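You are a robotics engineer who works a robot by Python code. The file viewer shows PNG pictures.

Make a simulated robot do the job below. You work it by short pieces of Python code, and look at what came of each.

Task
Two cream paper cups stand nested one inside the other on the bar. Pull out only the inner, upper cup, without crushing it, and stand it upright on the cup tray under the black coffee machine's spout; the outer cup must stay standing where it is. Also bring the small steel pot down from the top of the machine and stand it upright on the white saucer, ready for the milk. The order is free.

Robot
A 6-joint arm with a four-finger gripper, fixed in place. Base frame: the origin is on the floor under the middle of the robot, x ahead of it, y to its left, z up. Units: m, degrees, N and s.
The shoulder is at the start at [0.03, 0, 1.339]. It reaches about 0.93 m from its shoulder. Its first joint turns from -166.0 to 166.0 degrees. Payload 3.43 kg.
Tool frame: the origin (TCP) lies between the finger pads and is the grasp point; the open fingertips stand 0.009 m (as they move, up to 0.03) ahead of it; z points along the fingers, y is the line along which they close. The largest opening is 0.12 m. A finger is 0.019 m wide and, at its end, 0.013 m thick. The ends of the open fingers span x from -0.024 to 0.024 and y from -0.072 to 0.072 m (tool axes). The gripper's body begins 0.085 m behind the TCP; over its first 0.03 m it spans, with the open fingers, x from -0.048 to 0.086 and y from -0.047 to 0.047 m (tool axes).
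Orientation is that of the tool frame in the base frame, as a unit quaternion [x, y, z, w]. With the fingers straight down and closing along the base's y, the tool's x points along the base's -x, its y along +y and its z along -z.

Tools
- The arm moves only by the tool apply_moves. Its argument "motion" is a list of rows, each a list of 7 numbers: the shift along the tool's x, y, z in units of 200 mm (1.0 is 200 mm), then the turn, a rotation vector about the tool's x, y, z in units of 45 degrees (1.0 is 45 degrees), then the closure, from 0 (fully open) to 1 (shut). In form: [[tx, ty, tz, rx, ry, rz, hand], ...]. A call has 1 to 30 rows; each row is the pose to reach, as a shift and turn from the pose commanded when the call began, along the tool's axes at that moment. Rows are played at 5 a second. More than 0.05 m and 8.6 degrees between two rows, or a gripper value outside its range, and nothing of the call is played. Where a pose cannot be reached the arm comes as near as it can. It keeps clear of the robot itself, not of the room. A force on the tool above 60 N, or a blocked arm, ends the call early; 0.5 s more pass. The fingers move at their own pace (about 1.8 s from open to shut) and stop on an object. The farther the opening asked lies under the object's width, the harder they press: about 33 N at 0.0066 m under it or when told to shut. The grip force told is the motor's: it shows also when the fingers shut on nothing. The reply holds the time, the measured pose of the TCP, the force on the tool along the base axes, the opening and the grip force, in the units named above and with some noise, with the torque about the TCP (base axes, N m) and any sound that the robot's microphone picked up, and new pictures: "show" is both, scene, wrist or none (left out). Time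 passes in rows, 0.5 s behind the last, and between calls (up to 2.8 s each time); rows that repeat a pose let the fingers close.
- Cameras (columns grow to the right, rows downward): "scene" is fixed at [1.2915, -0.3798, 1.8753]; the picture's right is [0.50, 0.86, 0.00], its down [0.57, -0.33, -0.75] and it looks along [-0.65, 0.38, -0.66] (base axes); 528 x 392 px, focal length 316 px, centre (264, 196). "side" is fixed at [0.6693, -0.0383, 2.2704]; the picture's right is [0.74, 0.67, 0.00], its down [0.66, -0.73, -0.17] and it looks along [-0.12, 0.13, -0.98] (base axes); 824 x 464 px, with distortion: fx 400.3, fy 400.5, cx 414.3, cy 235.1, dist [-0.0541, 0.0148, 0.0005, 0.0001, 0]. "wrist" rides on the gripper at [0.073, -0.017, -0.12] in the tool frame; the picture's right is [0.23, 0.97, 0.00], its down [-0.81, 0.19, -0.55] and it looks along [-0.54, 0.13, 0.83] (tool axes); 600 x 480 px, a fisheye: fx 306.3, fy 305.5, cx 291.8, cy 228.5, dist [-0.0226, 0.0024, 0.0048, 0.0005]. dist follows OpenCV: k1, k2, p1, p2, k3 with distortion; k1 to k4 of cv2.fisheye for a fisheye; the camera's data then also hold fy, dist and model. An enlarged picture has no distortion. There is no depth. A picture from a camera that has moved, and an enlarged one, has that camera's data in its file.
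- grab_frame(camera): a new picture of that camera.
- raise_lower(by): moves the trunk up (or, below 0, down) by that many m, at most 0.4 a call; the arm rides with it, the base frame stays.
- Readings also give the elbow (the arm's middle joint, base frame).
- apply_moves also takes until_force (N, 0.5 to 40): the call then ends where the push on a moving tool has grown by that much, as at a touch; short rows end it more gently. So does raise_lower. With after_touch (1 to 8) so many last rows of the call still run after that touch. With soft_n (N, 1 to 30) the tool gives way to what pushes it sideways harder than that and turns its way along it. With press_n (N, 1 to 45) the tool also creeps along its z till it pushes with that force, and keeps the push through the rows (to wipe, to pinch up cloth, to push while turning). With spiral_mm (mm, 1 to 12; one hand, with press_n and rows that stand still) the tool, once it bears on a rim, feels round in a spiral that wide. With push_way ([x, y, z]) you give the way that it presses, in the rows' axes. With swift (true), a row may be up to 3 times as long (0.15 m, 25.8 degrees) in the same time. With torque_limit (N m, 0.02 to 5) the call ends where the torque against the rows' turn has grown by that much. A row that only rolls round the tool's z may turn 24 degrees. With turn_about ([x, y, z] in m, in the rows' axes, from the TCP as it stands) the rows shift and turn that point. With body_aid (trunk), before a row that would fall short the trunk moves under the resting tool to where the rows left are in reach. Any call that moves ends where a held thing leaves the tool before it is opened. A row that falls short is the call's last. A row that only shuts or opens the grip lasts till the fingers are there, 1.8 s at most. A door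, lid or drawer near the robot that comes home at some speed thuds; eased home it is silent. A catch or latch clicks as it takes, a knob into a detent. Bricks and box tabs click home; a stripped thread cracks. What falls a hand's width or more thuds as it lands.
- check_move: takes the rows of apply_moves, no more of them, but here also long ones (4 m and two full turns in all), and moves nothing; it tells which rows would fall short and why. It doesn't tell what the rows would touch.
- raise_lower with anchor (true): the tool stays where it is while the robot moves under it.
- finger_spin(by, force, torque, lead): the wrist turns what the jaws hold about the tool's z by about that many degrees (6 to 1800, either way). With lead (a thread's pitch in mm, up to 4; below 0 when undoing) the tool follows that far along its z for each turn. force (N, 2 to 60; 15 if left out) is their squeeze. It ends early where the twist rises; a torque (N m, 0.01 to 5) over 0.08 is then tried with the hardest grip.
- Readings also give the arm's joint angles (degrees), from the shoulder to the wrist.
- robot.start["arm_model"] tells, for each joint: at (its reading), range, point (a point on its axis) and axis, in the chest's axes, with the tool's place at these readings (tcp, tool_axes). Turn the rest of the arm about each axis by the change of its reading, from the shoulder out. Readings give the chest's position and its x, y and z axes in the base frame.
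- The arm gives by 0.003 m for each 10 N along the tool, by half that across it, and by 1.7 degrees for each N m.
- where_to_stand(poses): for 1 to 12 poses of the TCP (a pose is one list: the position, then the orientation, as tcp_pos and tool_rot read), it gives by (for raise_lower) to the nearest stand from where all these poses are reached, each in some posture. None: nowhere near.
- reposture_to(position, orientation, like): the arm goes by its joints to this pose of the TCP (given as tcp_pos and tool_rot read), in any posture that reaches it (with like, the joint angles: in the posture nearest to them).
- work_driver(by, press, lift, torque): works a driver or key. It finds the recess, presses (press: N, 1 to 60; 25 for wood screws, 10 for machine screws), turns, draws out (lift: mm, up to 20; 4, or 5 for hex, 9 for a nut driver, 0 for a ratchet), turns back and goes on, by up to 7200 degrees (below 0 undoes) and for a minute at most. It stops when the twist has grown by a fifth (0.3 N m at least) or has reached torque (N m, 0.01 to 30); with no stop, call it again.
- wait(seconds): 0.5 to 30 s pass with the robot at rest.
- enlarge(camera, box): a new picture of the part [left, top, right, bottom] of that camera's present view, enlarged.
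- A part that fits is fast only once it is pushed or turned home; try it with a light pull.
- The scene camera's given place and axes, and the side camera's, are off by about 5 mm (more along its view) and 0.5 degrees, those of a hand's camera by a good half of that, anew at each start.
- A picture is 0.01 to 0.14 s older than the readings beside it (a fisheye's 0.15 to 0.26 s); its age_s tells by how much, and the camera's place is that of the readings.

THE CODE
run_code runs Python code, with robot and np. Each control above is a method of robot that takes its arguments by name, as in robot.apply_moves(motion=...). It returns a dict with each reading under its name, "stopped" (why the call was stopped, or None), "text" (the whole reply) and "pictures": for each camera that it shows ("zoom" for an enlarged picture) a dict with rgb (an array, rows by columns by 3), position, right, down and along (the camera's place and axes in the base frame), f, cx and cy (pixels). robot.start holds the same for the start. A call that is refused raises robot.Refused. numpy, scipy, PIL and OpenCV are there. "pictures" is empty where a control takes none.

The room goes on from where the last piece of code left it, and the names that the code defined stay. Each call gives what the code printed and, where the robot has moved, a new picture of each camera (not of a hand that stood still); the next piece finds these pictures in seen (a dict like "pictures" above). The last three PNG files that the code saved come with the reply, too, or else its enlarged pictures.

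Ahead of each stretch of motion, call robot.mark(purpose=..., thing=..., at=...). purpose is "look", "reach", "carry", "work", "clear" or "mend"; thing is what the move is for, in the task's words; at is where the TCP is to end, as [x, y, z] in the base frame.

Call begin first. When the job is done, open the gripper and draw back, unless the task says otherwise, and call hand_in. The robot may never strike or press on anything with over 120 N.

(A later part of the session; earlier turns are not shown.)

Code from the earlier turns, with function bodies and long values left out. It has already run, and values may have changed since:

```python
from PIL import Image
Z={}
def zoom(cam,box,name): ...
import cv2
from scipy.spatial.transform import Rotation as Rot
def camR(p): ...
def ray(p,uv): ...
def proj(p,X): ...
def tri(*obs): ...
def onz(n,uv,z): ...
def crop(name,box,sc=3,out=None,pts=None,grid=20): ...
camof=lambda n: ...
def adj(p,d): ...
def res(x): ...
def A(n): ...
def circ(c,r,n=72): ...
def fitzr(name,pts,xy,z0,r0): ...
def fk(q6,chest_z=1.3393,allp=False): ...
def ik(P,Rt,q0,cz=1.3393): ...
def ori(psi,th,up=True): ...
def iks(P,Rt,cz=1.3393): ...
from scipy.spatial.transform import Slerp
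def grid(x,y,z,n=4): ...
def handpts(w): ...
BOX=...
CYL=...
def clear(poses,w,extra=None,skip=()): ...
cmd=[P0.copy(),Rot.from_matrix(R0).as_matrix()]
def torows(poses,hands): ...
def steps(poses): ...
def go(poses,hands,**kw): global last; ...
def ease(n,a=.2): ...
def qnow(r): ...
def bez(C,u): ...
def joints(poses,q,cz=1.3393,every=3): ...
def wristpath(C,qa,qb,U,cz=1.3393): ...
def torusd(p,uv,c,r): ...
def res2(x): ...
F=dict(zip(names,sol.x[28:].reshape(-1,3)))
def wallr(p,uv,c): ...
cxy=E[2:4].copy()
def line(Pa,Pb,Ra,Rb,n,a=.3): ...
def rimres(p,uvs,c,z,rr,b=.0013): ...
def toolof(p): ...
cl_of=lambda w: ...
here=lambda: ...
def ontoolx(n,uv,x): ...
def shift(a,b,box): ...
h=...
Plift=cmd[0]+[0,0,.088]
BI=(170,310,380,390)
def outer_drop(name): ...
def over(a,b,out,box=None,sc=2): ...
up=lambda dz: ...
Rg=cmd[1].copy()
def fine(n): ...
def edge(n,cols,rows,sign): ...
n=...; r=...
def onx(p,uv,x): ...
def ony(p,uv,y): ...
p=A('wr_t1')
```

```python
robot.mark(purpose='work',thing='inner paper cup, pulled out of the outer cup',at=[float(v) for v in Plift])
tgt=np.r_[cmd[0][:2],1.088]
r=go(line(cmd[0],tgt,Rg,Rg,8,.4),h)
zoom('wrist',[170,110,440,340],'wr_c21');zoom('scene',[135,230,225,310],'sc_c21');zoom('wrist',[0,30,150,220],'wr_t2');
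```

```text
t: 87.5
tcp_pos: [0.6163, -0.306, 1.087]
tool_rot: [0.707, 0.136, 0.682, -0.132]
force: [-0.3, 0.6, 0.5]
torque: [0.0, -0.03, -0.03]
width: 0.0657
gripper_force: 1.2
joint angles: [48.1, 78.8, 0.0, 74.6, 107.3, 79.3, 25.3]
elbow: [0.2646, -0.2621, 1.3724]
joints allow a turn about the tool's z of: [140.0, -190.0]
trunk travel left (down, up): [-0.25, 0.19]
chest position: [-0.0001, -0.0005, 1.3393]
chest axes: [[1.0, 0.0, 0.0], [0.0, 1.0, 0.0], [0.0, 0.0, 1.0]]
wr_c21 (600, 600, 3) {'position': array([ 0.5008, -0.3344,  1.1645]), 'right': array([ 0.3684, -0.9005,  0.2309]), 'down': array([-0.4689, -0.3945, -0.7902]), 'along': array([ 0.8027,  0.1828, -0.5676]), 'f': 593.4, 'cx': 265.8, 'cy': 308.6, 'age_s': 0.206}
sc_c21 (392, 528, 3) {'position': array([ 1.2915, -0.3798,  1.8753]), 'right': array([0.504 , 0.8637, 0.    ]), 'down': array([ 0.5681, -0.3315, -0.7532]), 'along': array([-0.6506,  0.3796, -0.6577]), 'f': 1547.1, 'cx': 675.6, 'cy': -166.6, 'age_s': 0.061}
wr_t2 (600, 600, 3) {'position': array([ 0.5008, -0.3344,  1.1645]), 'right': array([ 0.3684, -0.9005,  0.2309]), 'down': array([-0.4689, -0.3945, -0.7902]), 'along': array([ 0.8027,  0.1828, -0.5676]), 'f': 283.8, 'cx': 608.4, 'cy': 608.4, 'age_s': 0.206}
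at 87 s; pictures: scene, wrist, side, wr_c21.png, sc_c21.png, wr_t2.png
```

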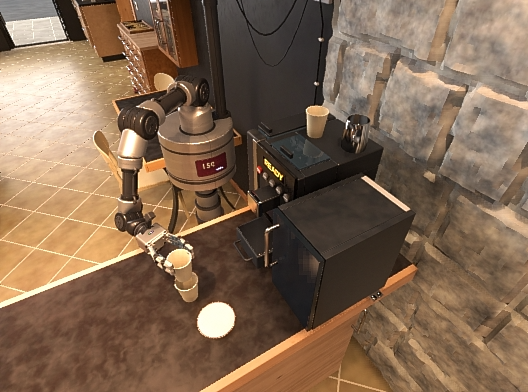

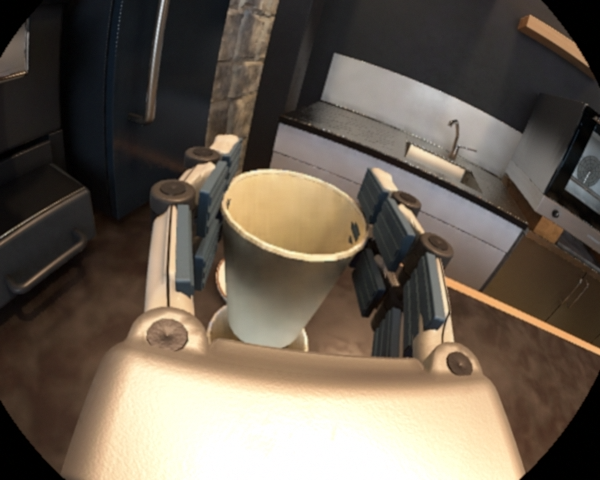

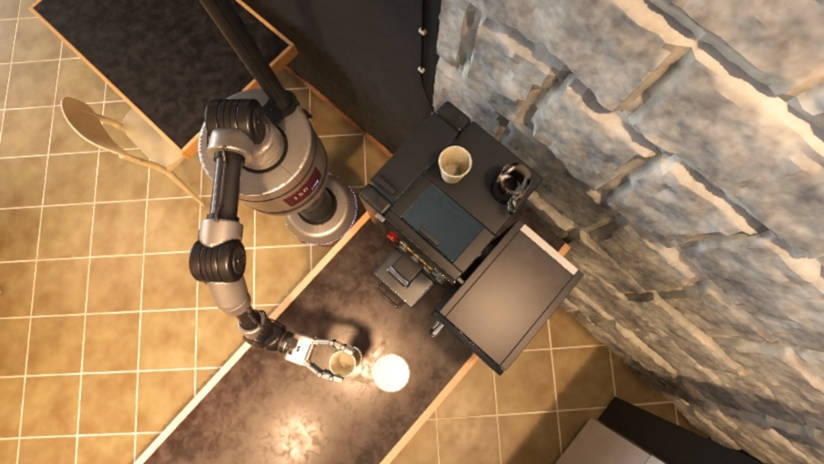

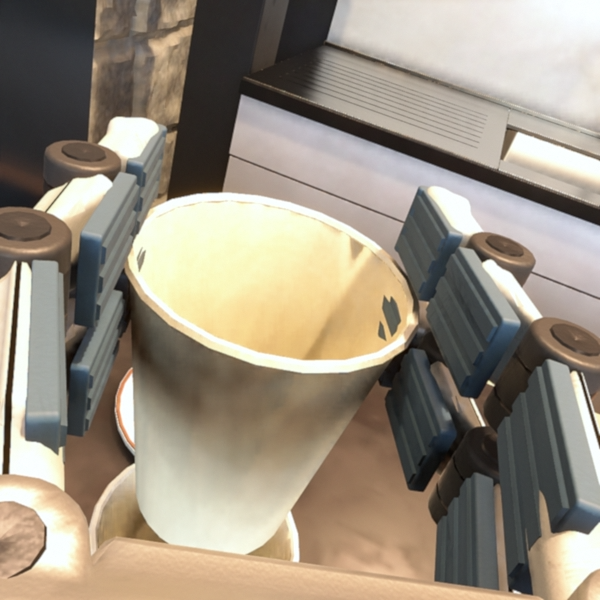

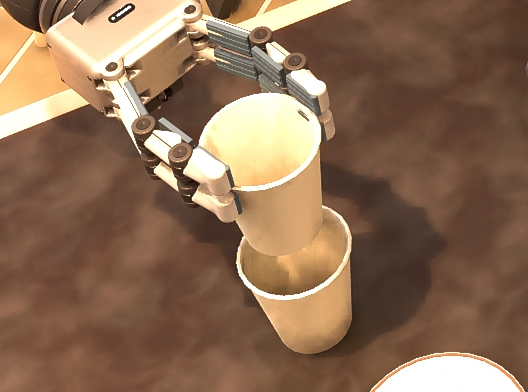

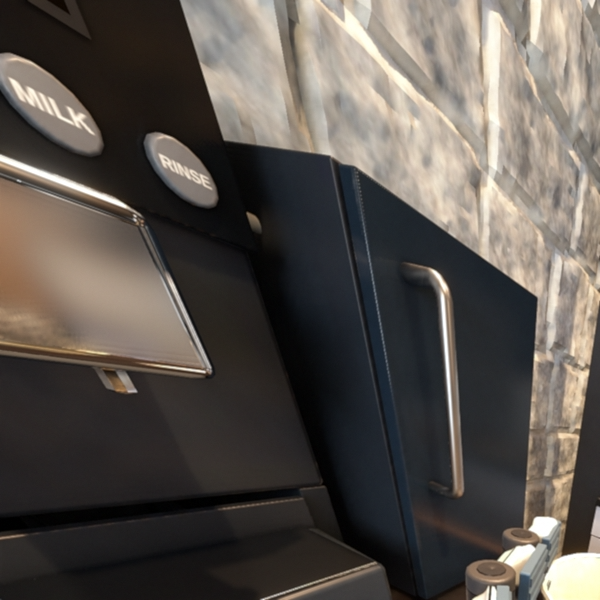

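```python
BOX['bar']=((.25,-1.5,0),(.95,.45,.88));BOX['tray']=((.499,-.057,.88),(.667,.06,.9825));BOX['spout']=((.545,-.022,1.116),(.622,.06,1.183))
CYL['outer']=(*cxy,.039,.97);CYL.pop('inner');CYL['pot']=(.6495,.3278,.043,1.40);CYL['ocup']=(.5194,.2679,.039,1.389)
Rt_=Rot.from_euler('z',60,degrees=True).as_matrix()@Rg
Ptray=np.array([.5833,-.008,1.0725])-.008*Rt_[:,2]*[1,1,0]
Pt0=Ptray-.10*Rt_[:,2]*[1,1,0]+[0,0,.007]
sl=Slerp([0,1],Rot.from_matrix([cmd[1],Rt_]))
poses=[(bez([cmd[0],(.565,-.22,1.088),Pt0],u),sl(min(u,1)).as_matrix()) for u in ease(16,.35)]
print(steps(poses),clear(poses,.066));joints(poses,qnow(last),every=5)
robot.mark(purpose='carry',thing='inner paper cup to the cup tray',at=[float(v) for v in Ptray])
r=go(poses,h)
zoom('wrist',[200,0,420,180],'wr_t3');zoom('scene',[195,180,305,290],'sc_t3');zoom('side',[330,235,450,335],'sd_t3');Z['wr_f3']=robot.grab_frame(camera='wrist')['pictures']['wrist']
```

```text
(np.float64(0.018996401884270292), np.float64(5.753424657534252)) {'bar': (0.133, 14), 'machine': (0.135, 15), 'fridge': (0.136, 15), 'fr_handle': (0.124, 15), 'spout': (0.061, 15), 'tray': (0.076, 15), 'outer': (0.067, 15)}
0 [ 0.617 -0.302  1.088] [ 48.  79.  74. 107.  79.  26.] 0.0 elbow [ 0.27 -0.26  1.37] wrist [ 0.39 -0.4   1.1 ]
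5 [ 0.591 -0.25   1.087] [48. 81. 68. 91. 87. 31.] 0.0 elbow [ 0.27 -0.26  1.36] wrist [ 0.4  -0.41  1.1 ]
10 [ 0.569 -0.159  1.083] [ 41.  88.  51.  73. 101.  39.] 0.0 elbow [ 0.3  -0.23  1.31] wrist [ 0.48 -0.39  1.09]
15 [ 0.568 -0.115  1.08 ] [ 36.  94.  38.  69. 109.  44.] 0.0 elbow [ 0.31 -0.2   1.28] wrist [ 0.53 -0.36  1.09]
max joint step [1.9 1.8 4.3 4.6 2.9 1.8]
t: 91.2
tcp_pos: [0.5676, -0.1145, 1.077]
tool_rot: [0.545, 0.472, 0.523, -0.454]
force: [-0.4, 0.0, -0.8]
torque: [-0.02, 0.03, 0.0]
width: 0.0657
gripper_force: 0.9
joint angles: [35.5, 94.5, 0.0, 36.8, 69.3, 108.7, 44.7]
elbow: [0.316, -0.2022, 1.2757]
joints allow a turn about the tool's z of: [120.0, -210.0]
trunk travel left (down, up): [-0.25, 0.19]
chest position: [-0.0, -0.0004, 1.3393]
chest axes: [[1.0, 0.0, 0.0], [0.0, 1.0, 0.0], [0.0, 0.0, 1.0]]
wr_t3 (600, 600, 3) {'position': array([ 0.5364, -0.2293,  1.1555]), 'right': array([ 0.9649, -0.1268,  0.2299]), 'down': array([ 0.1081, -0.606 , -0.7881]), 'along': array([ 0.2393,  0.7853, -0.571 ]), 'f': 616.9, 'cx': 243.8, 'cy': 667.5, 'age_s': 0.211}
sc_t3 (392, 528, 3) {'position': array([ 1.2915, -0.3798,  1.8753]), 'right': array([0.504 , 0.8637, 0.    ]), 'down': array([ 0.5681, -0.3315, -0.7532]), 'along': array([-0.6506,  0.3796, -0.6577]), 'f': 1125.2, 'cx': 313.9, 'cy': 57.0, 'age_s': 0.066}
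sd_t3 (460, 824, 3) {'position': array([ 0.6693, -0.0383,  2.2704]), 'right': array([0.7439, 0.6683, 0.    ]), 'down': array([ 0.6582, -0.7326, -0.1734]), 'along': array([-0.1159,  0.129 , -0.9849]), 'f': 1832.9, 'cx': 523.9, 'cy': 0.3, 'age_s': 0.066}
at 91 s; pictures: scene, wrist, side, wr_t3.png, sc_t3.png, sd_t3.png
```

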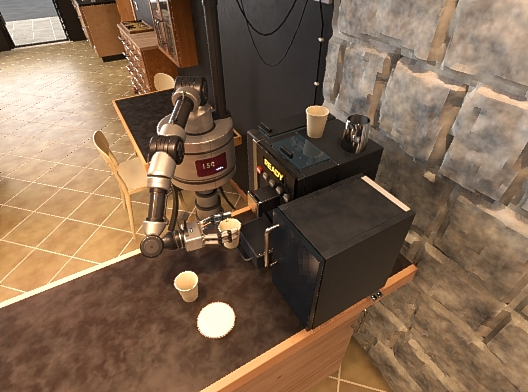

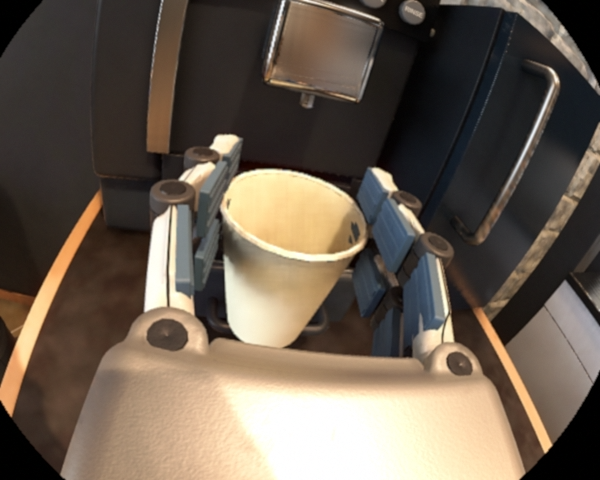

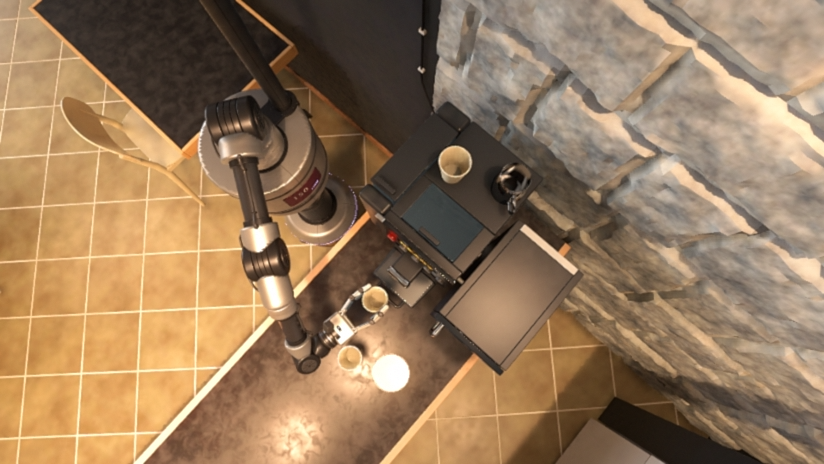

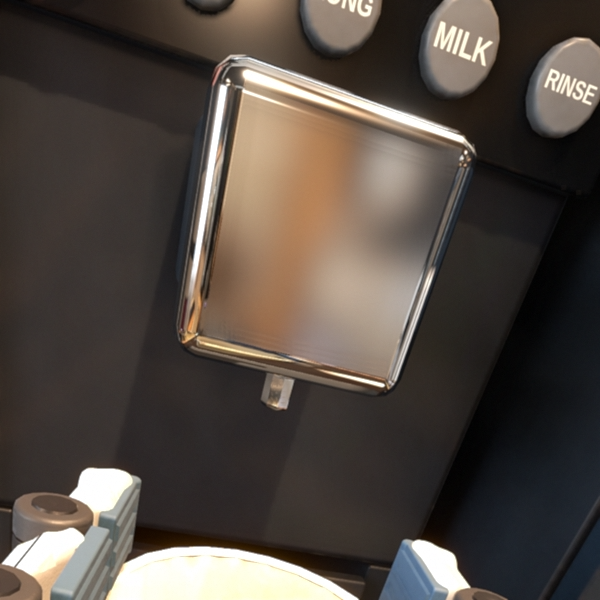

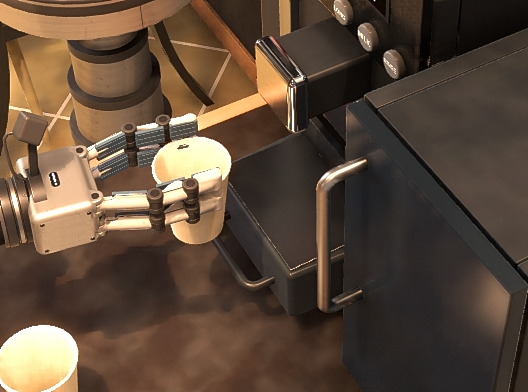

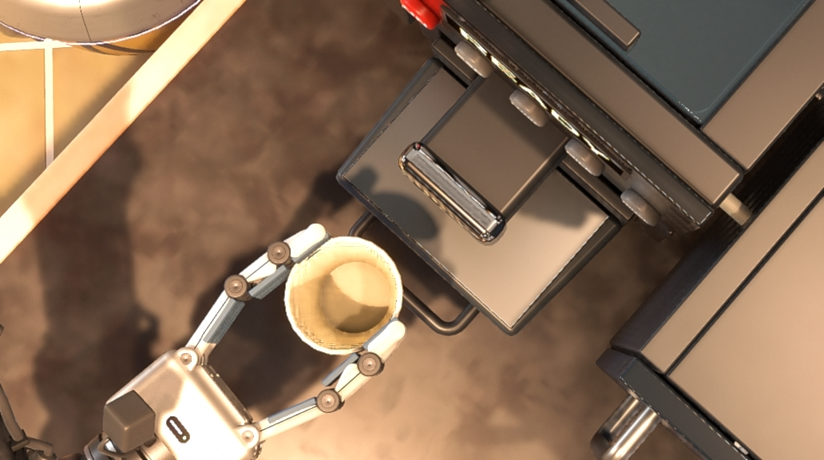

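```python
print('nozzle',tri((A('wr_t1'),(240,250)),(A('wr_t2'),(123,391)),(A('wr_t3'),(275,405))))
print('nozzle on x',onx(A('wr_t3'),(275,405),.5833),onx(A('wr_t1'),(240,250),.5833),onx(A('wr_t2'),(123,391),.5833))
print('spout BR',tri((A('wr_t1'),(304,245)),(A('wr_t2'),(208,371)),(A('wr_t3'),(389,386)),(A('sc_t3'),(292,128))))
print('spout BL',tri((A('wr_t1'),(146,172)),(A('wr_t3'),(188,341))), ony(A('wr_t3'),(280,375),-.016))
cr=tri((A('sc_t3'),(191,168)),(A('sd_t3'),(343.5,295.5)));print('cup rim',cr,cr[0]-last['tcp_pos'],cmd[0])
print('cup base',fitzr('sc_t3',[(197,244),(180,238),(222,226),(212,240)],cr[0][:2],.99,.026))
print('tray FR',tri((A('wr_t2'),(380,565)),(A('sc_t3'),(290,273)),(A('sd_t3'),(510,329)),(A('wr_t1'),(430,473))))
```

```text
nozzle (array([ 0.5851, -0.0071,  1.1057]), array([0.0006, 0.0013, 0.0009]))
nozzle on x [ 0.5833 -0.0183  1.1084] [ 0.5833 -0.012   1.1051] [ 0.5833 -0.0086  1.1059]
spout BR (array([ 0.6167, -0.0209,  1.1221]), array([0.0016, 0.0005, 0.0018, 0.0014]))
spout BL (array([ 0.5517, -0.0181,  1.1209]), array([0.0001, 0.0001])) [ 0.583  -0.016   1.1172]
cup rim (array([ 0.5675, -0.1073,  1.0712]), array([0.0001, 0.0001])) [-0.0001  0.0072 -0.0058] [ 0.568  -0.1148  1.0795]
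cup base (array([0.9867, 0.0246]), array([ 0.    , -0.0013,  0.0005,  0.0007]))
tray FR (array([ 0.6632, -0.0529,  0.9806]), array([0.0019, 0.001 , 0.0017, 0.0011]))
at 91 s; pictures: none, as the robot has not moved
```

```python
hz=Rt_[:,2]*[1,1,0];hz/=np.linalg.norm(hz)
Ptray=np.array([.5848,-.007,1.0725])-.0075*hz
a0=cmd[0].copy();poses=[]
for i,u in enumerate(ease(10,.35)):
    P=a0+(Ptray-a0)*u;P[2]=[1.082,1.0835,1.0835,1.0835,1.083,1.083,1.0825,1.082,1.0815,1.0805][i];poses.append((P,Rt_))
for z in(1.078,1.0757,1.0738,1.0725): poses.append((np.r_[Ptray[:2],z],Rt_))
print(clear(poses,.066))
robot.mark(purpose='carry',thing='inner paper cup to the cup tray',at=[float(v) for v in Ptray])
r=go(poses,h)
zoom('wrist',[170,110,440,340],'wr_c22');zoom('scene',[210,180,305,280],'sc_t4');zoom('side',[350,235,450,325],'sd_t4');print(shift('wr_c21','wr_c22',BI))
```

```text
{'bar': (0.126, 13), 'machine': (0.034, 9), 'fridge': (0.093, 13), 'fr_handle': (0.103, 13), 'spout': (0.006, 7), 'tray': (0.058, 13), 'outer': (0.048, 13)}
t: 94.4
tcp_pos: [0.5844, -0.0138, 1.0707]
tool_rot: [0.544, 0.472, 0.524, -0.455]
force: [-0.2, 1.0, -0.2]
torque: [0.04, 0.01, 0.01]
width: 0.0657
gripper_force: 0.4
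joint angles: [26.6, 87.3, 0.0, 55.8, 73.7, 99.2, 35.3]
elbow: [0.3494, -0.1611, 1.3168]
joints allow a turn about the tool's z of: [130.0, -200.0]
trunk travel left (down, up): [-0.25, 0.19]
chest position: [-0.0, -0.0004, 1.3393]
chest axes: [[1.0, 0.0, 0.0], [0.0, 1.0, 0.0], [0.0, 0.0, 1.0]]
wr_c22 (600, 600, 3) {'position': array([ 0.5513, -0.129 ,  1.1474]), 'right': array([ 0.9648, -0.1271,  0.23  ]), 'down': array([ 0.1081, -0.6059, -0.7882]), 'along': array([ 0.2396,  0.7854, -0.5708]), 'f': 593.4, 'cx': 265.8, 'cy': 308.6, 'age_s': 0.218}
sc_t4 (392, 528, 3) {'position': array([ 1.2915, -0.3798,  1.8753]), 'right': array([0.504 , 0.8637, 0.    ]), 'down': array([ 0.5681, -0.3315, -0.7532]), 'along': array([-0.6506,  0.3796, -0.6577]), 'f': 1237.7, 'cx': 289.5, 'cy': 62.7, 'age_s': 0.073}
sd_t4 (460, 824, 3) {'position': array([ 0.6693, -0.0383,  2.2704]), 'right': array([0.7439, 0.6683, 0.    ]), 'down': array([ 0.6582, -0.7326, -0.1734]), 'along': array([-0.1159,  0.129 , -0.9849]), 'f': 2038.5, 'cx': 485.4, 'cy': 0.4, 'age_s': 0.073}
[-9.43 23.13]
at 94 s; pictures: scene, wrist, side, wr_c22.png, sc_t4.png, sd_t4.png
```

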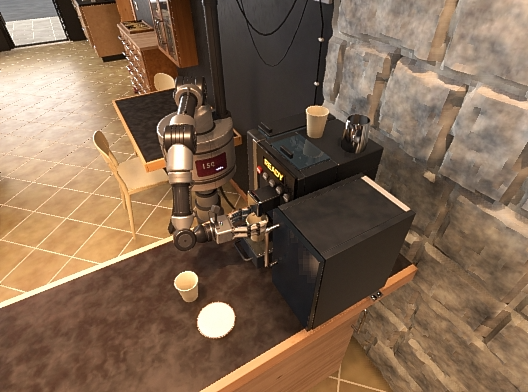

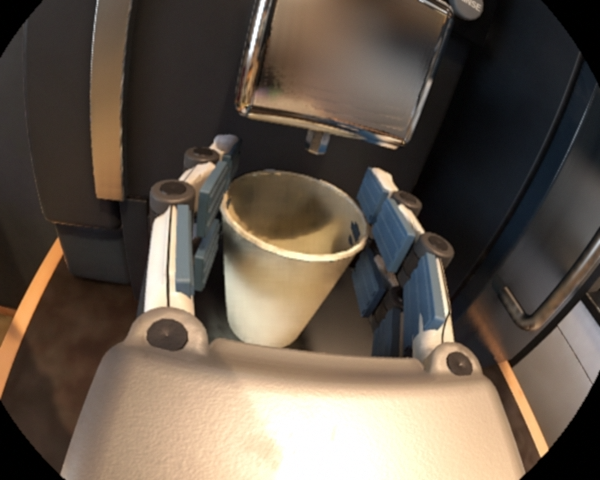

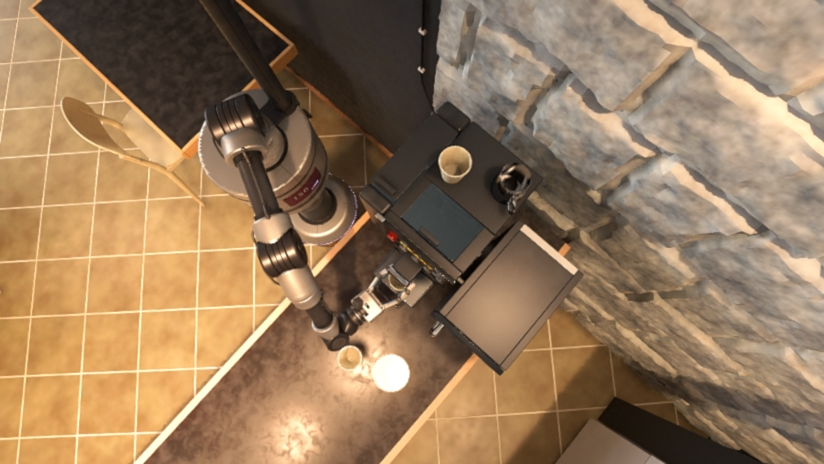

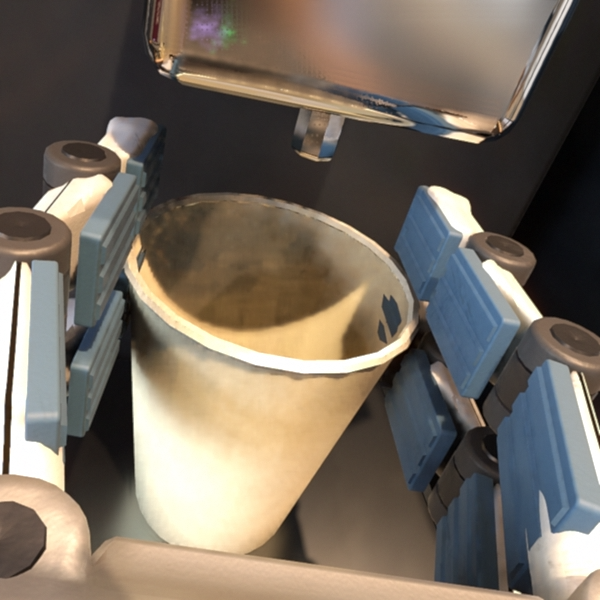

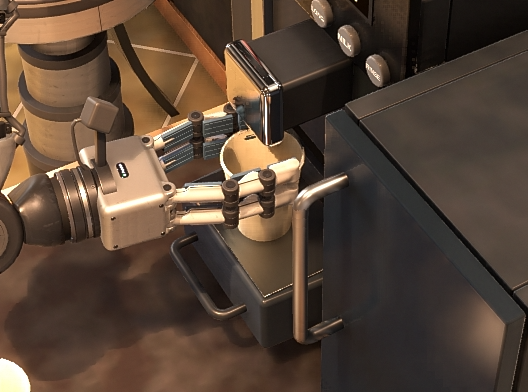

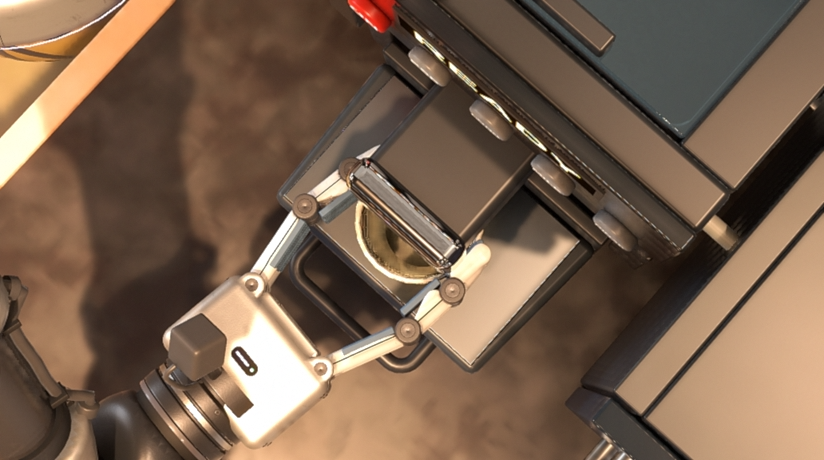

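```python
print('cup base',fitzr('sc_t4',[(265,242),(246,236),(290,226),(281,237)],np.array([.5855,-.0065]),.98,.026))
print('nozzle',tri((A('wr_t1'),(240,250)),(A('wr_t2'),(123,391)),(A('wr_t3'),(275,405)),(A('wr_c22'),(312,154))))
pxy=F['pot'][:2]
print('pot rim',fitzr('sc_pot',[(299,139),(413,153),(352,118),(362,171)],pxy,1.39,.04))
print('pot base',fitzr('sc_pot',[(271,282),(330,311),(386,293),(295,303),(365,307)],pxy,1.29,.04))
print([wallr(A('sc_pot'),uv,pxy) for uv in[(293,160),(282,200),(273,238),(269,270),(412,180),(407,220),(400,255),(390,288)]])
CYL['placed']=(.5855,-.0065,.039,1.072)
Rp=ori(92,43);Ppot=np.r_[pxy,1.364]-.006*Rp[:,2];Ppp=Ppot-.105*Rp[:,2]
qa=qnow(last);qb,e=ik(Ppp,Rp,np.array([-10,55,40,42,80,100]));print(qb,e,ik(Ppot,Rp,qb))
a0=cmd[0].copy()
def spline_path(Wp,n,a=.2):
    from scipy.interpolate import BSpline
    Wp=np.array(Wp,float);m=len(Wp);k=min(3,m-1);t=np.r_[[0]*k,np.linspace(0,1,m-k+1),[1]*k]
    X=BSpline(t,Wp,k)(np.linspace(0,1,800));L=np.r_[0,np.cumsum(np.linalg.norm(np.diff(X,axis=0),axis=1))]
    U=ease(n,a);return np.array([[np.interp(u*L[-1],L,X[:,j]) for j in range(3)] for u in U]),U
X,U=spline_path([a0,a0-.07*hz+[0,0,.002],a0-.115*hz+[0,0,.01],(.575,-.125,1.25),(.60,-.07,1.47),(.64,.15,1.49),Ppp],29,.2)
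sl=Slerp([0,1],Rot.from_matrix([cmd[1],Rp]))
ss=lambda u,a,b:(lambda t:t*t*(3-2*t))(float(np.clip((u-a)/(b-a),0,1)))
poses=[(P,sl(ss(u,.1,.95)).as_matrix()) for P,u in zip(X,U)]
print(steps(poses),clear(poses,.105));print(clear(poses[7:],.105));joints(poses,qa,every=2)
print(robot.check_move(motion=torows(poses,.12))['text'])
```

```text
cup base (array([0.9805, 0.0235]), array([ 0.0001,  0.001 , -0.0003, -0.0008]))
nozzle (array([ 0.583 , -0.0147,  1.1057]), array([0.0012, 0.0018, 0.0022, 0.0026]))
pot rim (array([1.3994, 0.0357]), array([ 0.0002, -0.0006,  0.0002,  0.0002]))
pot base (array([1.2983, 0.039 ]), array([ 0.0003, -0.0002,  0.0001,  0.0009, -0.0011]))
[(np.float64(1.3829), np.float64(0.0371)), (np.float64(1.3534), np.float64(0.0395)), (np.float64(1.3245), np.float64(0.0409)), (np.float64(1.2995), np.float64(0.0398)), (np.float64(1.3808), np.float64(0.0383)), (np.float64(1.3524), np.float64(0.0411)), (np.float64(1.3264), np.float64(0.0419)), (np.float64(1.3005), np.float64(0.0407))]
[ -7.4519  59.5177  12.4621  43.6457  97.6381 106.339 ] 6.759356087514065 (array([-13.9162,  58.6161,  27.6915,  42.086 ,  84.6334, 101.2769]), np.float64(2.37362602115639e-10))
(np.float64(0.033172068253781946), np.float64(3.496451307027682)) {'bar': (0.126, 0), 'machine': (0.034, 0), 'fridge': (0.074, 0), 'fr_handle': (0.084, 0), 'spout': (0.02, 0), 'tray': (0.06, 0), 'outer': (0.047, 1), 'ocup': (0.036, 28), 'pot': (0.043, 28), 'placed': (0.013, 1)}
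{'machine': (0.083, 21), 'fridge': (0.112, 4), 'fr_handle': (0.1, 3), 'spout': (0.069, 0), 'ocup': (0.036, 21), 'pot': (0.043, 21), 'placed': (0.091, 0)}
0 [ 0.583 -0.017  1.073] [ 27.  87.  56.  74. 100.  35.] 0.0 elbow [ 0.35 -0.16  1.32] wrist [ 0.55 -0.26  1.08]
2 [ 0.58  -0.04   1.073] [ 29.  88.  53.  72. 101.  37.] 0.0 elbow [ 0.34 -0.17  1.31] wrist [ 0.54 -0.29  1.08]
4 [ 0.574 -0.085  1.079] [ 33.  91.  45.  70. 105.  41.] 0.0 elbow [ 0.33 -0.19  1.3 ] wrist [ 0.54 -0.33  1.09]
6 [ 0.57  -0.121  1.127] [ 36.  86.  46.  68. 108.  44.] 0.0 elbow [ 0.32 -0.21  1.33] wrist [ 0.54 -0.37  1.14]
8 [ 0.573 -0.123  1.193] [ 36.  75.  53.  67. 108.  46.] 0.0 elbow [ 0.32 -0.21  1.39] wrist [ 0.54 -0.37  1.22]
10 [ 0.578 -0.116  1.259] [ 34.  66.  57.  64. 107.  50.] 0.0 elbow [ 0.31 -0.19  1.45] wrist [ 0.55 -0.36  1.31]
12 [ 0.584 -0.103  1.323] [ 32.  58.  56.  62. 106.  57.] 0.0 elbow [ 0.3  -0.17  1.5 ] wrist [ 0.56 -0.34  1.4 ]
14 [ 0.593 -0.077  1.384] [ 29.  52.  52.  59. 106.  65.] 0.0 elbow [ 0.29 -0.15  1.53] wrist [ 0.58 -0.3   1.49]
16 [ 0.604 -0.033  1.432] [ 23.  48.  46.  56. 106.  74.] 0.0 elbow [ 0.29 -0.12  1.55] wrist [ 0.6  -0.25  1.56]
18 [0.616 0.025 1.461] [ 16.  47.  38.  53. 105.  83.] 0.0 elbow [ 0.3  -0.08  1.55] wrist [ 0.61 -0.17  1.61]
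20 [0.628 0.089 1.474] [  9.  50.  28.  49. 105.  92.] 0.0 elbow [ 0.32 -0.05  1.54] wrist [ 0.63 -0.09  1.64]
22 [0.639 0.154 1.472] [  2.  57.  12.  47. 106. 102.] 2.3 elbow [ 0.35 -0.01  1.5 ] wrist [ 0.64 -0.02  1.65]
23 [0.643 0.185 1.467] [ -1.  57.  12.  45. 104. 104.] 4.4 elbow [0.35 0.01 1.5 ] wrist [0.64 0.01 1.64]
24 [0.647 0.209 1.461] [ -4.  58.  12.  45. 102. 105.] 5.6 elbow [0.35 0.02 1.5 ] wrist [0.64 0.04 1.64]
25 [0.649 0.228 1.455] [ -5.  59.  12.  44. 100. 105.] 6.1 elbow [0.35 0.03 1.49] wrist [0.65 0.06 1.63]
26 [0.651 0.242 1.45 ] [ -7.  59.  12.  44.  99. 106.] 6.5 elbow [0.35 0.04 1.49] wrist [0.65 0.07 1.63]
27 [0.652 0.249 1.446] [ -7.  59.  12.  44.  98. 106.] 6.7 elbow [0.35 0.04 1.49] wrist [0.65 0.08 1.62]
28 [0.652 0.252 1.445] [ -7.  60.  12.  44.  98. 106.] 6.8 elbow [0.35 0.04 1.49] wrist [0.65 0.08 1.62]
max joint step [3.8 5.4 9.7 1.8 2.5 6. ]
would fall short: row 23, 24, 25, 26, 27, 28, 29 (row 23: the arm is stretched; short by 0.016 m and 1.0 degrees; the last pose is in reach with the trunk moved by 0.05 m; with body_aid the robot looks for a place from which the rows are in reach)
at 94 s; pictures: scene, wrist, side
```

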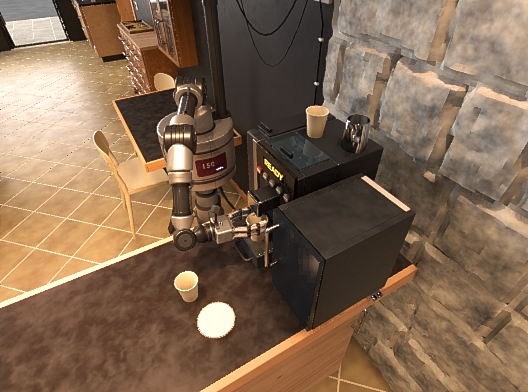

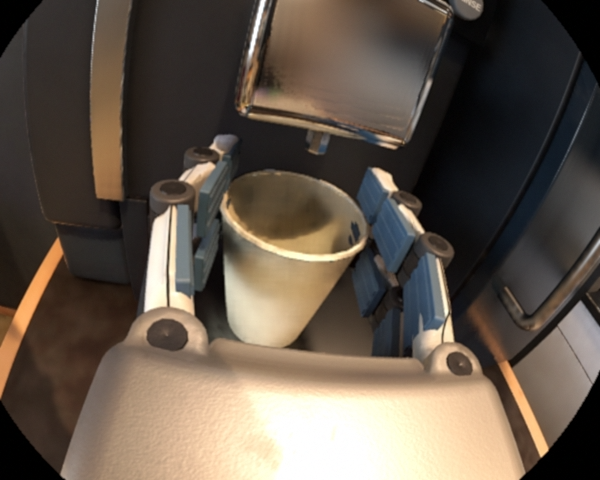

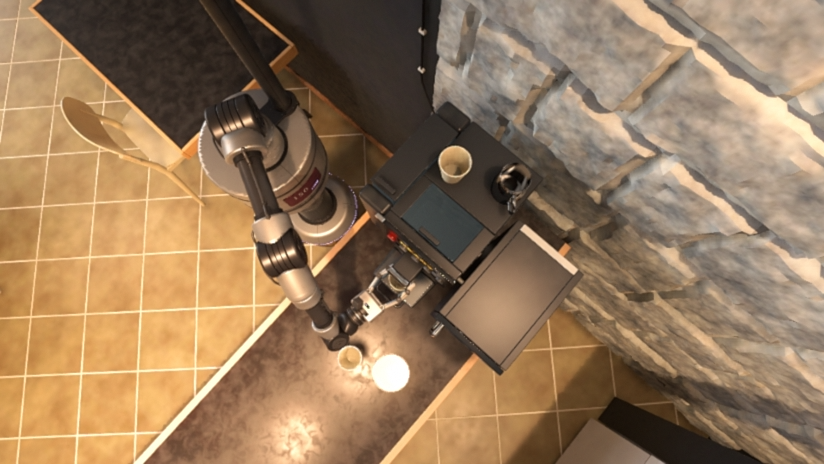

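```python
Pb=cmd[0]-.10*hz+[0,0,.006];ho=cl_of(.106)
robot.mark(purpose='clear',thing='inner paper cup on the cup tray',at=[float(v) for v in Pb])
r=go([here()]+line(cmd[0],Pb,cmd[1],cmd[1],6,.35),ho)
zoom('wrist',[210,80,390,260],'wr_t5');zoom('scene',[210,180,305,280],'sc_t5');
```

```text
t: 96.9
tcp_pos: [0.5703, -0.1126, 1.0769]
tool_rot: [0.544, 0.473, 0.523, -0.455]
force: [1.1, 0.1, 0.1]
torque: [-0.03, 0.03, -0.01]
width: 0.1055
gripper_force: 0.1
joint angles: [35.3, 94.5, 0.0, 36.6, 69.5, 108.6, 45.0]
elbow: [0.3167, -0.2023, 1.2746]
joints allow a turn about the tool's z of: [120.0, -210.0]
trunk travel left (down, up): [-0.25, 0.19]
chest position: [-0.0001, -0.0003, 1.3393]
chest axes: [[1.0, 0.0, 0.0], [0.0, 1.0, -0.0001], [0.0, 0.0001, 1.0]]
wr_t5 (600, 600, 3) {'position': array([ 0.5357, -0.227 ,  1.1564]), 'right': array([ 0.9652, -0.1255,  0.2298]), 'down': array([ 0.1091, -0.605 , -0.7887]), 'along': array([ 0.238 ,  0.7863, -0.5702]), 'f': 900.1, 'cx': 270.4, 'cy': 501.1, 'age_s': 0.227}
sc_t5 (392, 528, 3) {'position': array([ 1.2915, -0.3798,  1.8753]), 'right': array([0.504 , 0.8637, 0.    ]), 'down': array([ 0.5681, -0.3315, -0.7532]), 'along': array([-0.6506,  0.3796, -0.6577]), 'f': 1237.7, 'cx': 289.5, 'cy': 62.7, 'age_s': 0.081}
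at 97 s; pictures: scene, wrist, side, wr_t5.png, sc_t5.png
```

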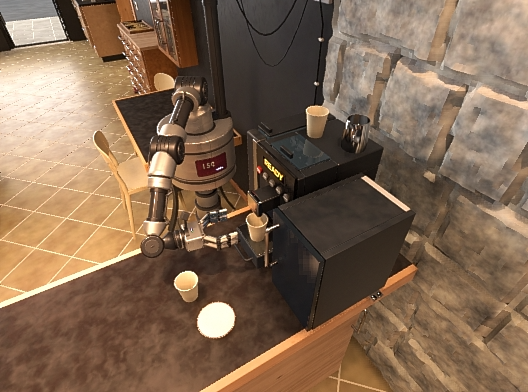

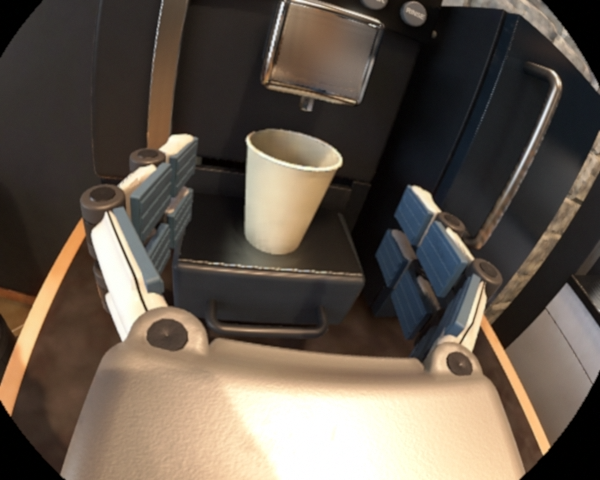

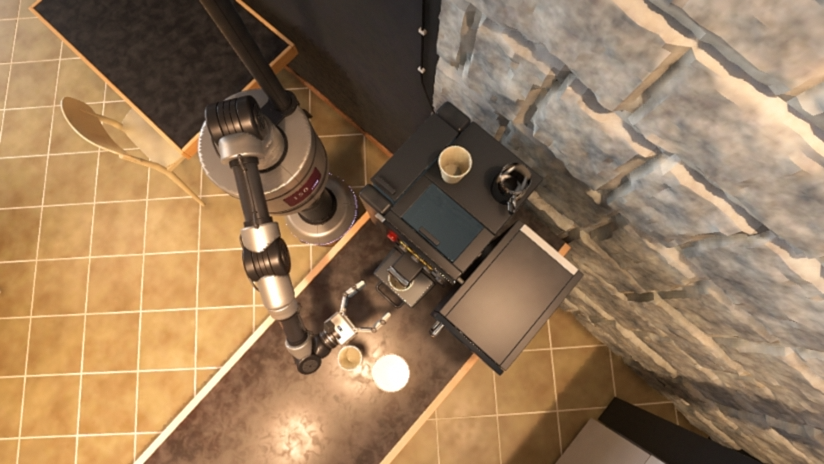

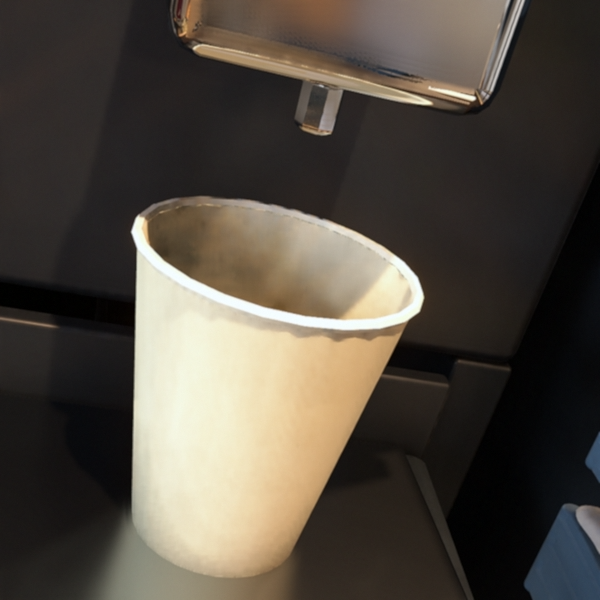

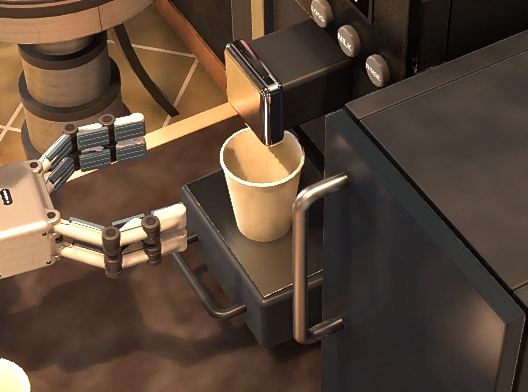

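```python
hend=tri((A('sc_pot'),(337,215)),(A('sd_pot'),(517,404)),(A('wr_pot'),(143,445))));print('handle',hend,np.degrees(np.arctan2(*(hend[0][:2]-pxy)[::-1])))
sxy=F['saucer'][:2]
hd=np.array([np.cos(np.radians(-52)),np.sin(np.radians(-52)),0])
HP=np.array([np.r_[pxy,z]+hd*rr for rr in np.linspace(.04,.08,9) for z in np.linspace(1.325,1.387,8)])
for th in (36,40):
  for psi in (92,100):
    Rp=ori(psi,th);Ppot=np.r_[pxy,1.358]-.005*Rp[:,2];Ppp=Ppot-.11*Rp[:,2]
    Ht=(HP-Ppot)@Rp
    print(th,psi,'handle in tool: max x',Ht[:,0].max().round(3),'where |y|>.036',Ht[np.abs(Ht[:,1])>.036][:,0].max().round(3),'min z',Ht[:,2].min().round(3))
    for dz in (.12,.17): print('   ',dz,[(ik(P,Rp,np.array([-10,55,40,42,80,100]),1.3393+dz)[0].round()) for P in(Ppp,Ppot)])
    print('   ',clear(line(Ppp,Ppot,Rp,Rp,8),.106))
  for psi in (0,10):
    Rs=ori(psi,th);Ps=np.r_[sxy,.886+.06]-.005*Rs[:,2]
    print('  saucer',psi,[(ik(P,Rs,np.array([26,74,52,48,26,110]),1.3393+dz)[0].round()) for dz in(-.03,-.1) for P in(Ps,)],clear([(Ps,Rs)],.106))
```

```text
Traceback (most recent call last):
  File "code53", line 2
    hend=tri((A('sc_pot'),(337,215)),(A('sd_pot'),(517,404)),(A('wr_pot'),(143,445))));print('handle',hend,np.degrees(np.arctan2(*(hend[0][:2]-pxy)[::-1])))
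                                                                                     ^
SyntaxError: unmatched ')'
at 97 s; pictures: none, as the robot has not moved
```

```python
hend=tri((A('sc_pot'),(337,215)),(A('sd_pot'),(517,404)),(A('wr_pot'),(143,445)));print('handle',hend,np.degrees(np.arctan2(*(hend[0][:2]-pxy)[::-1])))
sxy=F['saucer'][:2]
hd=np.array([np.cos(np.radians(-52)),np.sin(np.radians(-52)),0])
HP=np.array([np.r_[pxy,z]+hd*rr for rr in np.linspace(.04,.08,9) for z in np.linspace(1.325,1.387,8)])
for th in (36,40):
  for psi in (92,100):
    Rp=ori(psi,th);Ppot=np.r_[pxy,1.358]-.005*Rp[:,2];Ppp=Ppot-.11*Rp[:,2]
    Ht=(HP-Ppot)@Rp
    print(th,psi,'handle in tool: max x',Ht[:,0].max().round(3),'where |y|>.036',Ht[np.abs(Ht[:,1])>.036][:,0].max().round(3),'min z',Ht[:,2].min().round(3))
    for dz in (.12,.17): print('   ',dz,[(ik(P,Rp,np.array([-10,55,40,42,80,100]),1.3393+dz)[0].round()) for P in(Ppp,Ppot)])
    print('   ',clear(line(Ppp,Ppot,Rp,Rp,8),.106))
  for psi in (0,10):
    Rs=ori(psi,th);Ps=np.r_[sxy,.886+.06]-.005*Rs[:,2]
    print('  saucer',psi,[(ik(P,Rs,np.array([26,74,52,48,26,110]),1.3393+dz)[0].round()) for dz in(-.03,-.1) for P in(Ps,)],clear([(Ps,Rs)],.106))
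```

```text
handle (array([0.6928, 0.2684, 1.378 ]), array([0.0098, 0.0061, 0.0084])) -53.914804306875126
36 92 handle in tool: max x -0.009 where |y|>.036 -0.025 min z -0.057
    0.12 [array([-10.,  54.,  39.,  36.,  82.,  95.]), array([-16.,  60.,  44.,  37.,  71.,  93.])]
    0.17 [array([-10.,  55.,  47.,  37.,  75.,  90.]), array([-16.,  62.,  48.,  39.,  66.,  89.])]
    {'machine': (0.0, 7), 'fridge': (0.078, 7), 'ocup': (0.014, 3), 'pot': (0.01, 5)}
36 100 handle in tool: max x -0.012 where |y|>.036 -0.04 min z -0.06
    0.12 [array([-10.,  68.,  12.,  37.,  96.,  96.]), array([-16.,  68.,  27.,  36.,  82.,  91.])]
    0.17 [array([-10.,  68.,  21.,  36.,  91.,  91.]), array([-16.,  69.,  33.,  37.,  76.,  87.])]
    {'machine': (0.0, 7), 'fridge': (0.08, 7), 'ocup': (0.021, 7), 'pot': (0.01, 3)}
  saucer 0 [array([ 24.,  82.,  47.,  39.,  23., 123.]), array([ 24.,  72.,  54.,  35.,  25., 127.])] {'bar': (0.033, 0), 'fr_handle': (0.097, 0), 'tray': (0.128, 0), 'outer': (0.021, 0)}
  saucer 10 [array([ 26.,  85.,  39.,  41.,  32., 113.]), array([ 26.,  75.,  47.,  39.,  34., 115.])] {'bar': (0.033, 0), 'fr_handle': (0.098, 0), 'tray': (0.137, 0), 'outer': (0.022, 0)}
40 92 handle in tool: max x -0.006 where |y|>.036 -0.022 min z -0.059
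    0.12 [array([-9., 54., 44., 40., 80., 90.]), array([-15.,  59.,  47.,  42.,  69.,  89.])]
    0.17 [array([-9., 55., 50., 42., 74., 85.]), array([-15.,  62.,  50.,  44.,  65.,  85.])]
    {'machine': (0.0, 7), 'fridge': (0.078, 7), 'ocup': (0.014, 3), 'pot': (0.01, 6)}
40 100 handle in tool: max x -0.008 where |y|>.036 -0.035 min z -0.063
    0.12 [array([-8., 69., 12., 40., 96., 94.]), array([-15.,  67.,  31.,  40.,  81.,  88.])]
    0.17 [array([-8., 67., 26., 40., 89., 87.]), array([-15.,  69.,  35.,  41.,  76.,  84.])]
    {'machine': (0.0, 7), 'fridge': (0.08, 7), 'ocup': (0.021, 7), 'pot': (0.01, 6)}
  saucer 0 [array([ 25.,  80.,  52.,  57.,  19., 105.]), array([ 25.,  71.,  59.,  51.,  20., 111.])] {'bar': (0.033, 0), 'fr_handle': (0.097, 0), 'tray': (0.128, 0), 'outer': (0.014, 0)}
  saucer 10 [array([ 27.,  84.,  44.,  53.,  29., 100.]), array([ 27.,  74.,  52.,  51.,  30., 103.])] {'bar': (0.033, 0), 'fr_handle': (0.098, 0), 'tray': (0.137, 0), 'outer': (0.015, 0)}
at 97 s; pictures: none, as the robot has not moved
```

```python
BOX['machine']=((.385,.05,.86),(.71,.43,1.30));BOX['hopper']=((.385,.05,.86),(.71,.22,1.327));BOX['buttons']=((.46,.03,1.17),(.71,.06,1.31))
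Rp=ori(97,36);Ppot=np.r_[pxy,1.361]-.005*Rp[:,2];Ppp=Ppot-.105*Rp[:,2]
c0=[cmd[0].copy(),cmd[1].copy()];cmd[0]=cmd[0]+[0,0,.17]
def potpath():
    X,U=spline_path([cmd[0],(.578,-.11,1.37),(.605,-.02,1.455),(.645,.15,1.47),Ppp],18,.25)
    sl=Slerp([0,1],Rot.from_matrix([cmd[1],Rp]));return [(P,sl(min(u,1)).as_matrix()) for P,u in zip(X,U)]
poses=potpath();st=steps(poses);cl=clear(poses,.106);print(st,cl);joints(poses,qnow(last),1.3393+.17,4)
cmd[0]=c0[0]
assert st[0]<.05 and min(v[0] for v in cl.values())>.03
robot.mark(purpose='reach',thing='small steel pot',at=[float(v) for v in Ppot])
r=robot.raise_lower(by=.17);print(r['text'])
cmd[0]=cmd[0]+[0,0,r['chest position'][2]-1.3393]
poses=potpath();ck=robot.check_move(motion=torows(poses,ho))['text'];print(ck)
assert not r['stopped'] and 'every row' in ck
r=go(poses,ho)
zoom('wrist',[180,130,420,350],'wr_p1');zoom('scene',[290,70,400,170],'sc_p1');zoom('side',[425,130,565,250],'sd_p1');
```

```text
(np.float64(0.03780560018568907), np.float64(3.9870265045899886)) {'machine': (0.107, 7), 'fridge': (0.117, 2), 'fr_handle': (0.104, 1), 'spout': (0.076, 0), 'hopper': (0.082, 8), 'buttons': (0.089, 6), 'ocup': (0.043, 17), 'pot': (0.04, 17)}
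0 [ 0.57  -0.113  1.253] [ 35.  93.  38.  69. 108.  44.] 0.0 elbow [ 0.32 -0.2   1.45] wrist [ 0.54 -0.36  1.26]
4 [ 0.58  -0.095  1.351] [ 32.  72.  57.  63. 102.  44.] 0.0 elbow [ 0.32 -0.19  1.58] wrist [ 0.56 -0.34  1.4 ]
8 [0.612 0.014 1.443] [20. 54. 65. 57. 91. 54.] 0.0 elbow [ 0.32 -0.1   1.69] wrist [ 0.61 -0.2   1.56]
12 [0.643 0.16  1.461] [ 2. 52. 56. 47. 81. 72.] 0.0 elbow [ 0.33 -0.01  1.7 ] wrist [ 0.65 -0.02  1.63]
16 [0.657 0.259 1.451] [-10.  60.  36.  37.  83.  88.] 0.0 elbow [0.35 0.06 1.65] wrist [0.67 0.11 1.65]
17 [0.657 0.264 1.45 ] [-10.  61.  35.  36.  83.  89.] 0.0 elbow [0.35 0.06 1.65] wrist [0.68 0.12 1.65]
max joint step [4.5 6.9 5.6 3.6 3.2 5.7]
t: 99.9
tcp_pos: [0.5702, -0.1131, 1.2473]
tool_rot: [0.544, 0.473, 0.523, -0.455]
force: [-0.3, -0.4, 0.1]
torque: [0.02, 0.01, -0.01]
width: 0.1055
gripper_force: 0.1
joint angles: [35.3, 94.4, 0.0, 36.8, 69.5, 108.6, 44.9]
elbow: [0.3144, -0.2002, 1.4428]
trunk travel left (down, up): [-0.42, 0.02]
chest position: [0.0005, -0.0003, 1.5083]
chest axes: [[1.0, 0.0, -0.0001], [0.0, 1.0, 0.0], [0.0001, 0.0, 1.0]]
every row is in reach
t: 103.9
tcp_pos: [0.6555, 0.2635, 1.448]
tool_rot: [0.632, 0.711, 0.203, -0.23]
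force: [-0.5, -0.6, 0.0]
torque: [0.01, -0.02, 0.0]
width: 0.1055
gripper_force: 0.2
joint angles: [-10.5, 61.2, 0.0, 34.7, 36.0, 83.4, 89.6]
elbow: [0.3511, 0.0617, 1.6467]
joints allow a turn about the tool's z of: [80.0, -260.0]
trunk travel left (down, up): [-0.42, 0.02]
chest position: [0.0001, -0.0005, 1.5083]
chest axes: [[1.0, 0.0, 0.0002], [0.0, 1.0, 0.0001], [-0.0002, -0.0001, 1.0]]
wr_p1 (600, 600, 3) {'position': array([0.6419, 0.2491, 1.5898]), 'right': array([0.9441, 0.3026, 0.1306]), 'down': array([ 0.3086, -0.9509, -0.0273]), 'along': array([ 0.116 ,  0.0661, -0.991 ]), 'f': 678.2, 'cx': 276.8, 'cy': 268.0, 'age_s': 0.225}
sc_p1 (392, 528, 3) {'position': array([ 1.2915, -0.3798,  1.8753]), 'right': array([0.504 , 0.8637, 0.    ]), 'down': array([ 0.5681, -0.3315, -0.7532]), 'along': array([-0.6506,  0.3796, -0.6577]), 'f': 1237.7, 'cx': -53.5, 'cy': 493.9, 'age_s': 0.079}
sd_p1 (460, 824, 3) {'position': array([ 0.6693, -0.0383,  2.2704]), 'right': array([0.7439, 0.6683, 0.    ]), 'down': array([ 0.6582, -0.7326, -0.1734]), 'along': array([-0.1159,  0.129 , -0.9849]), 'f': 1518.7, 'cx': 102.4, 'cy': 403.0, 'age_s': 0.079}
at 104 s; pictures: scene, wrist, side, wr_p1.png, sc_p1.png, sd_p1.png
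```

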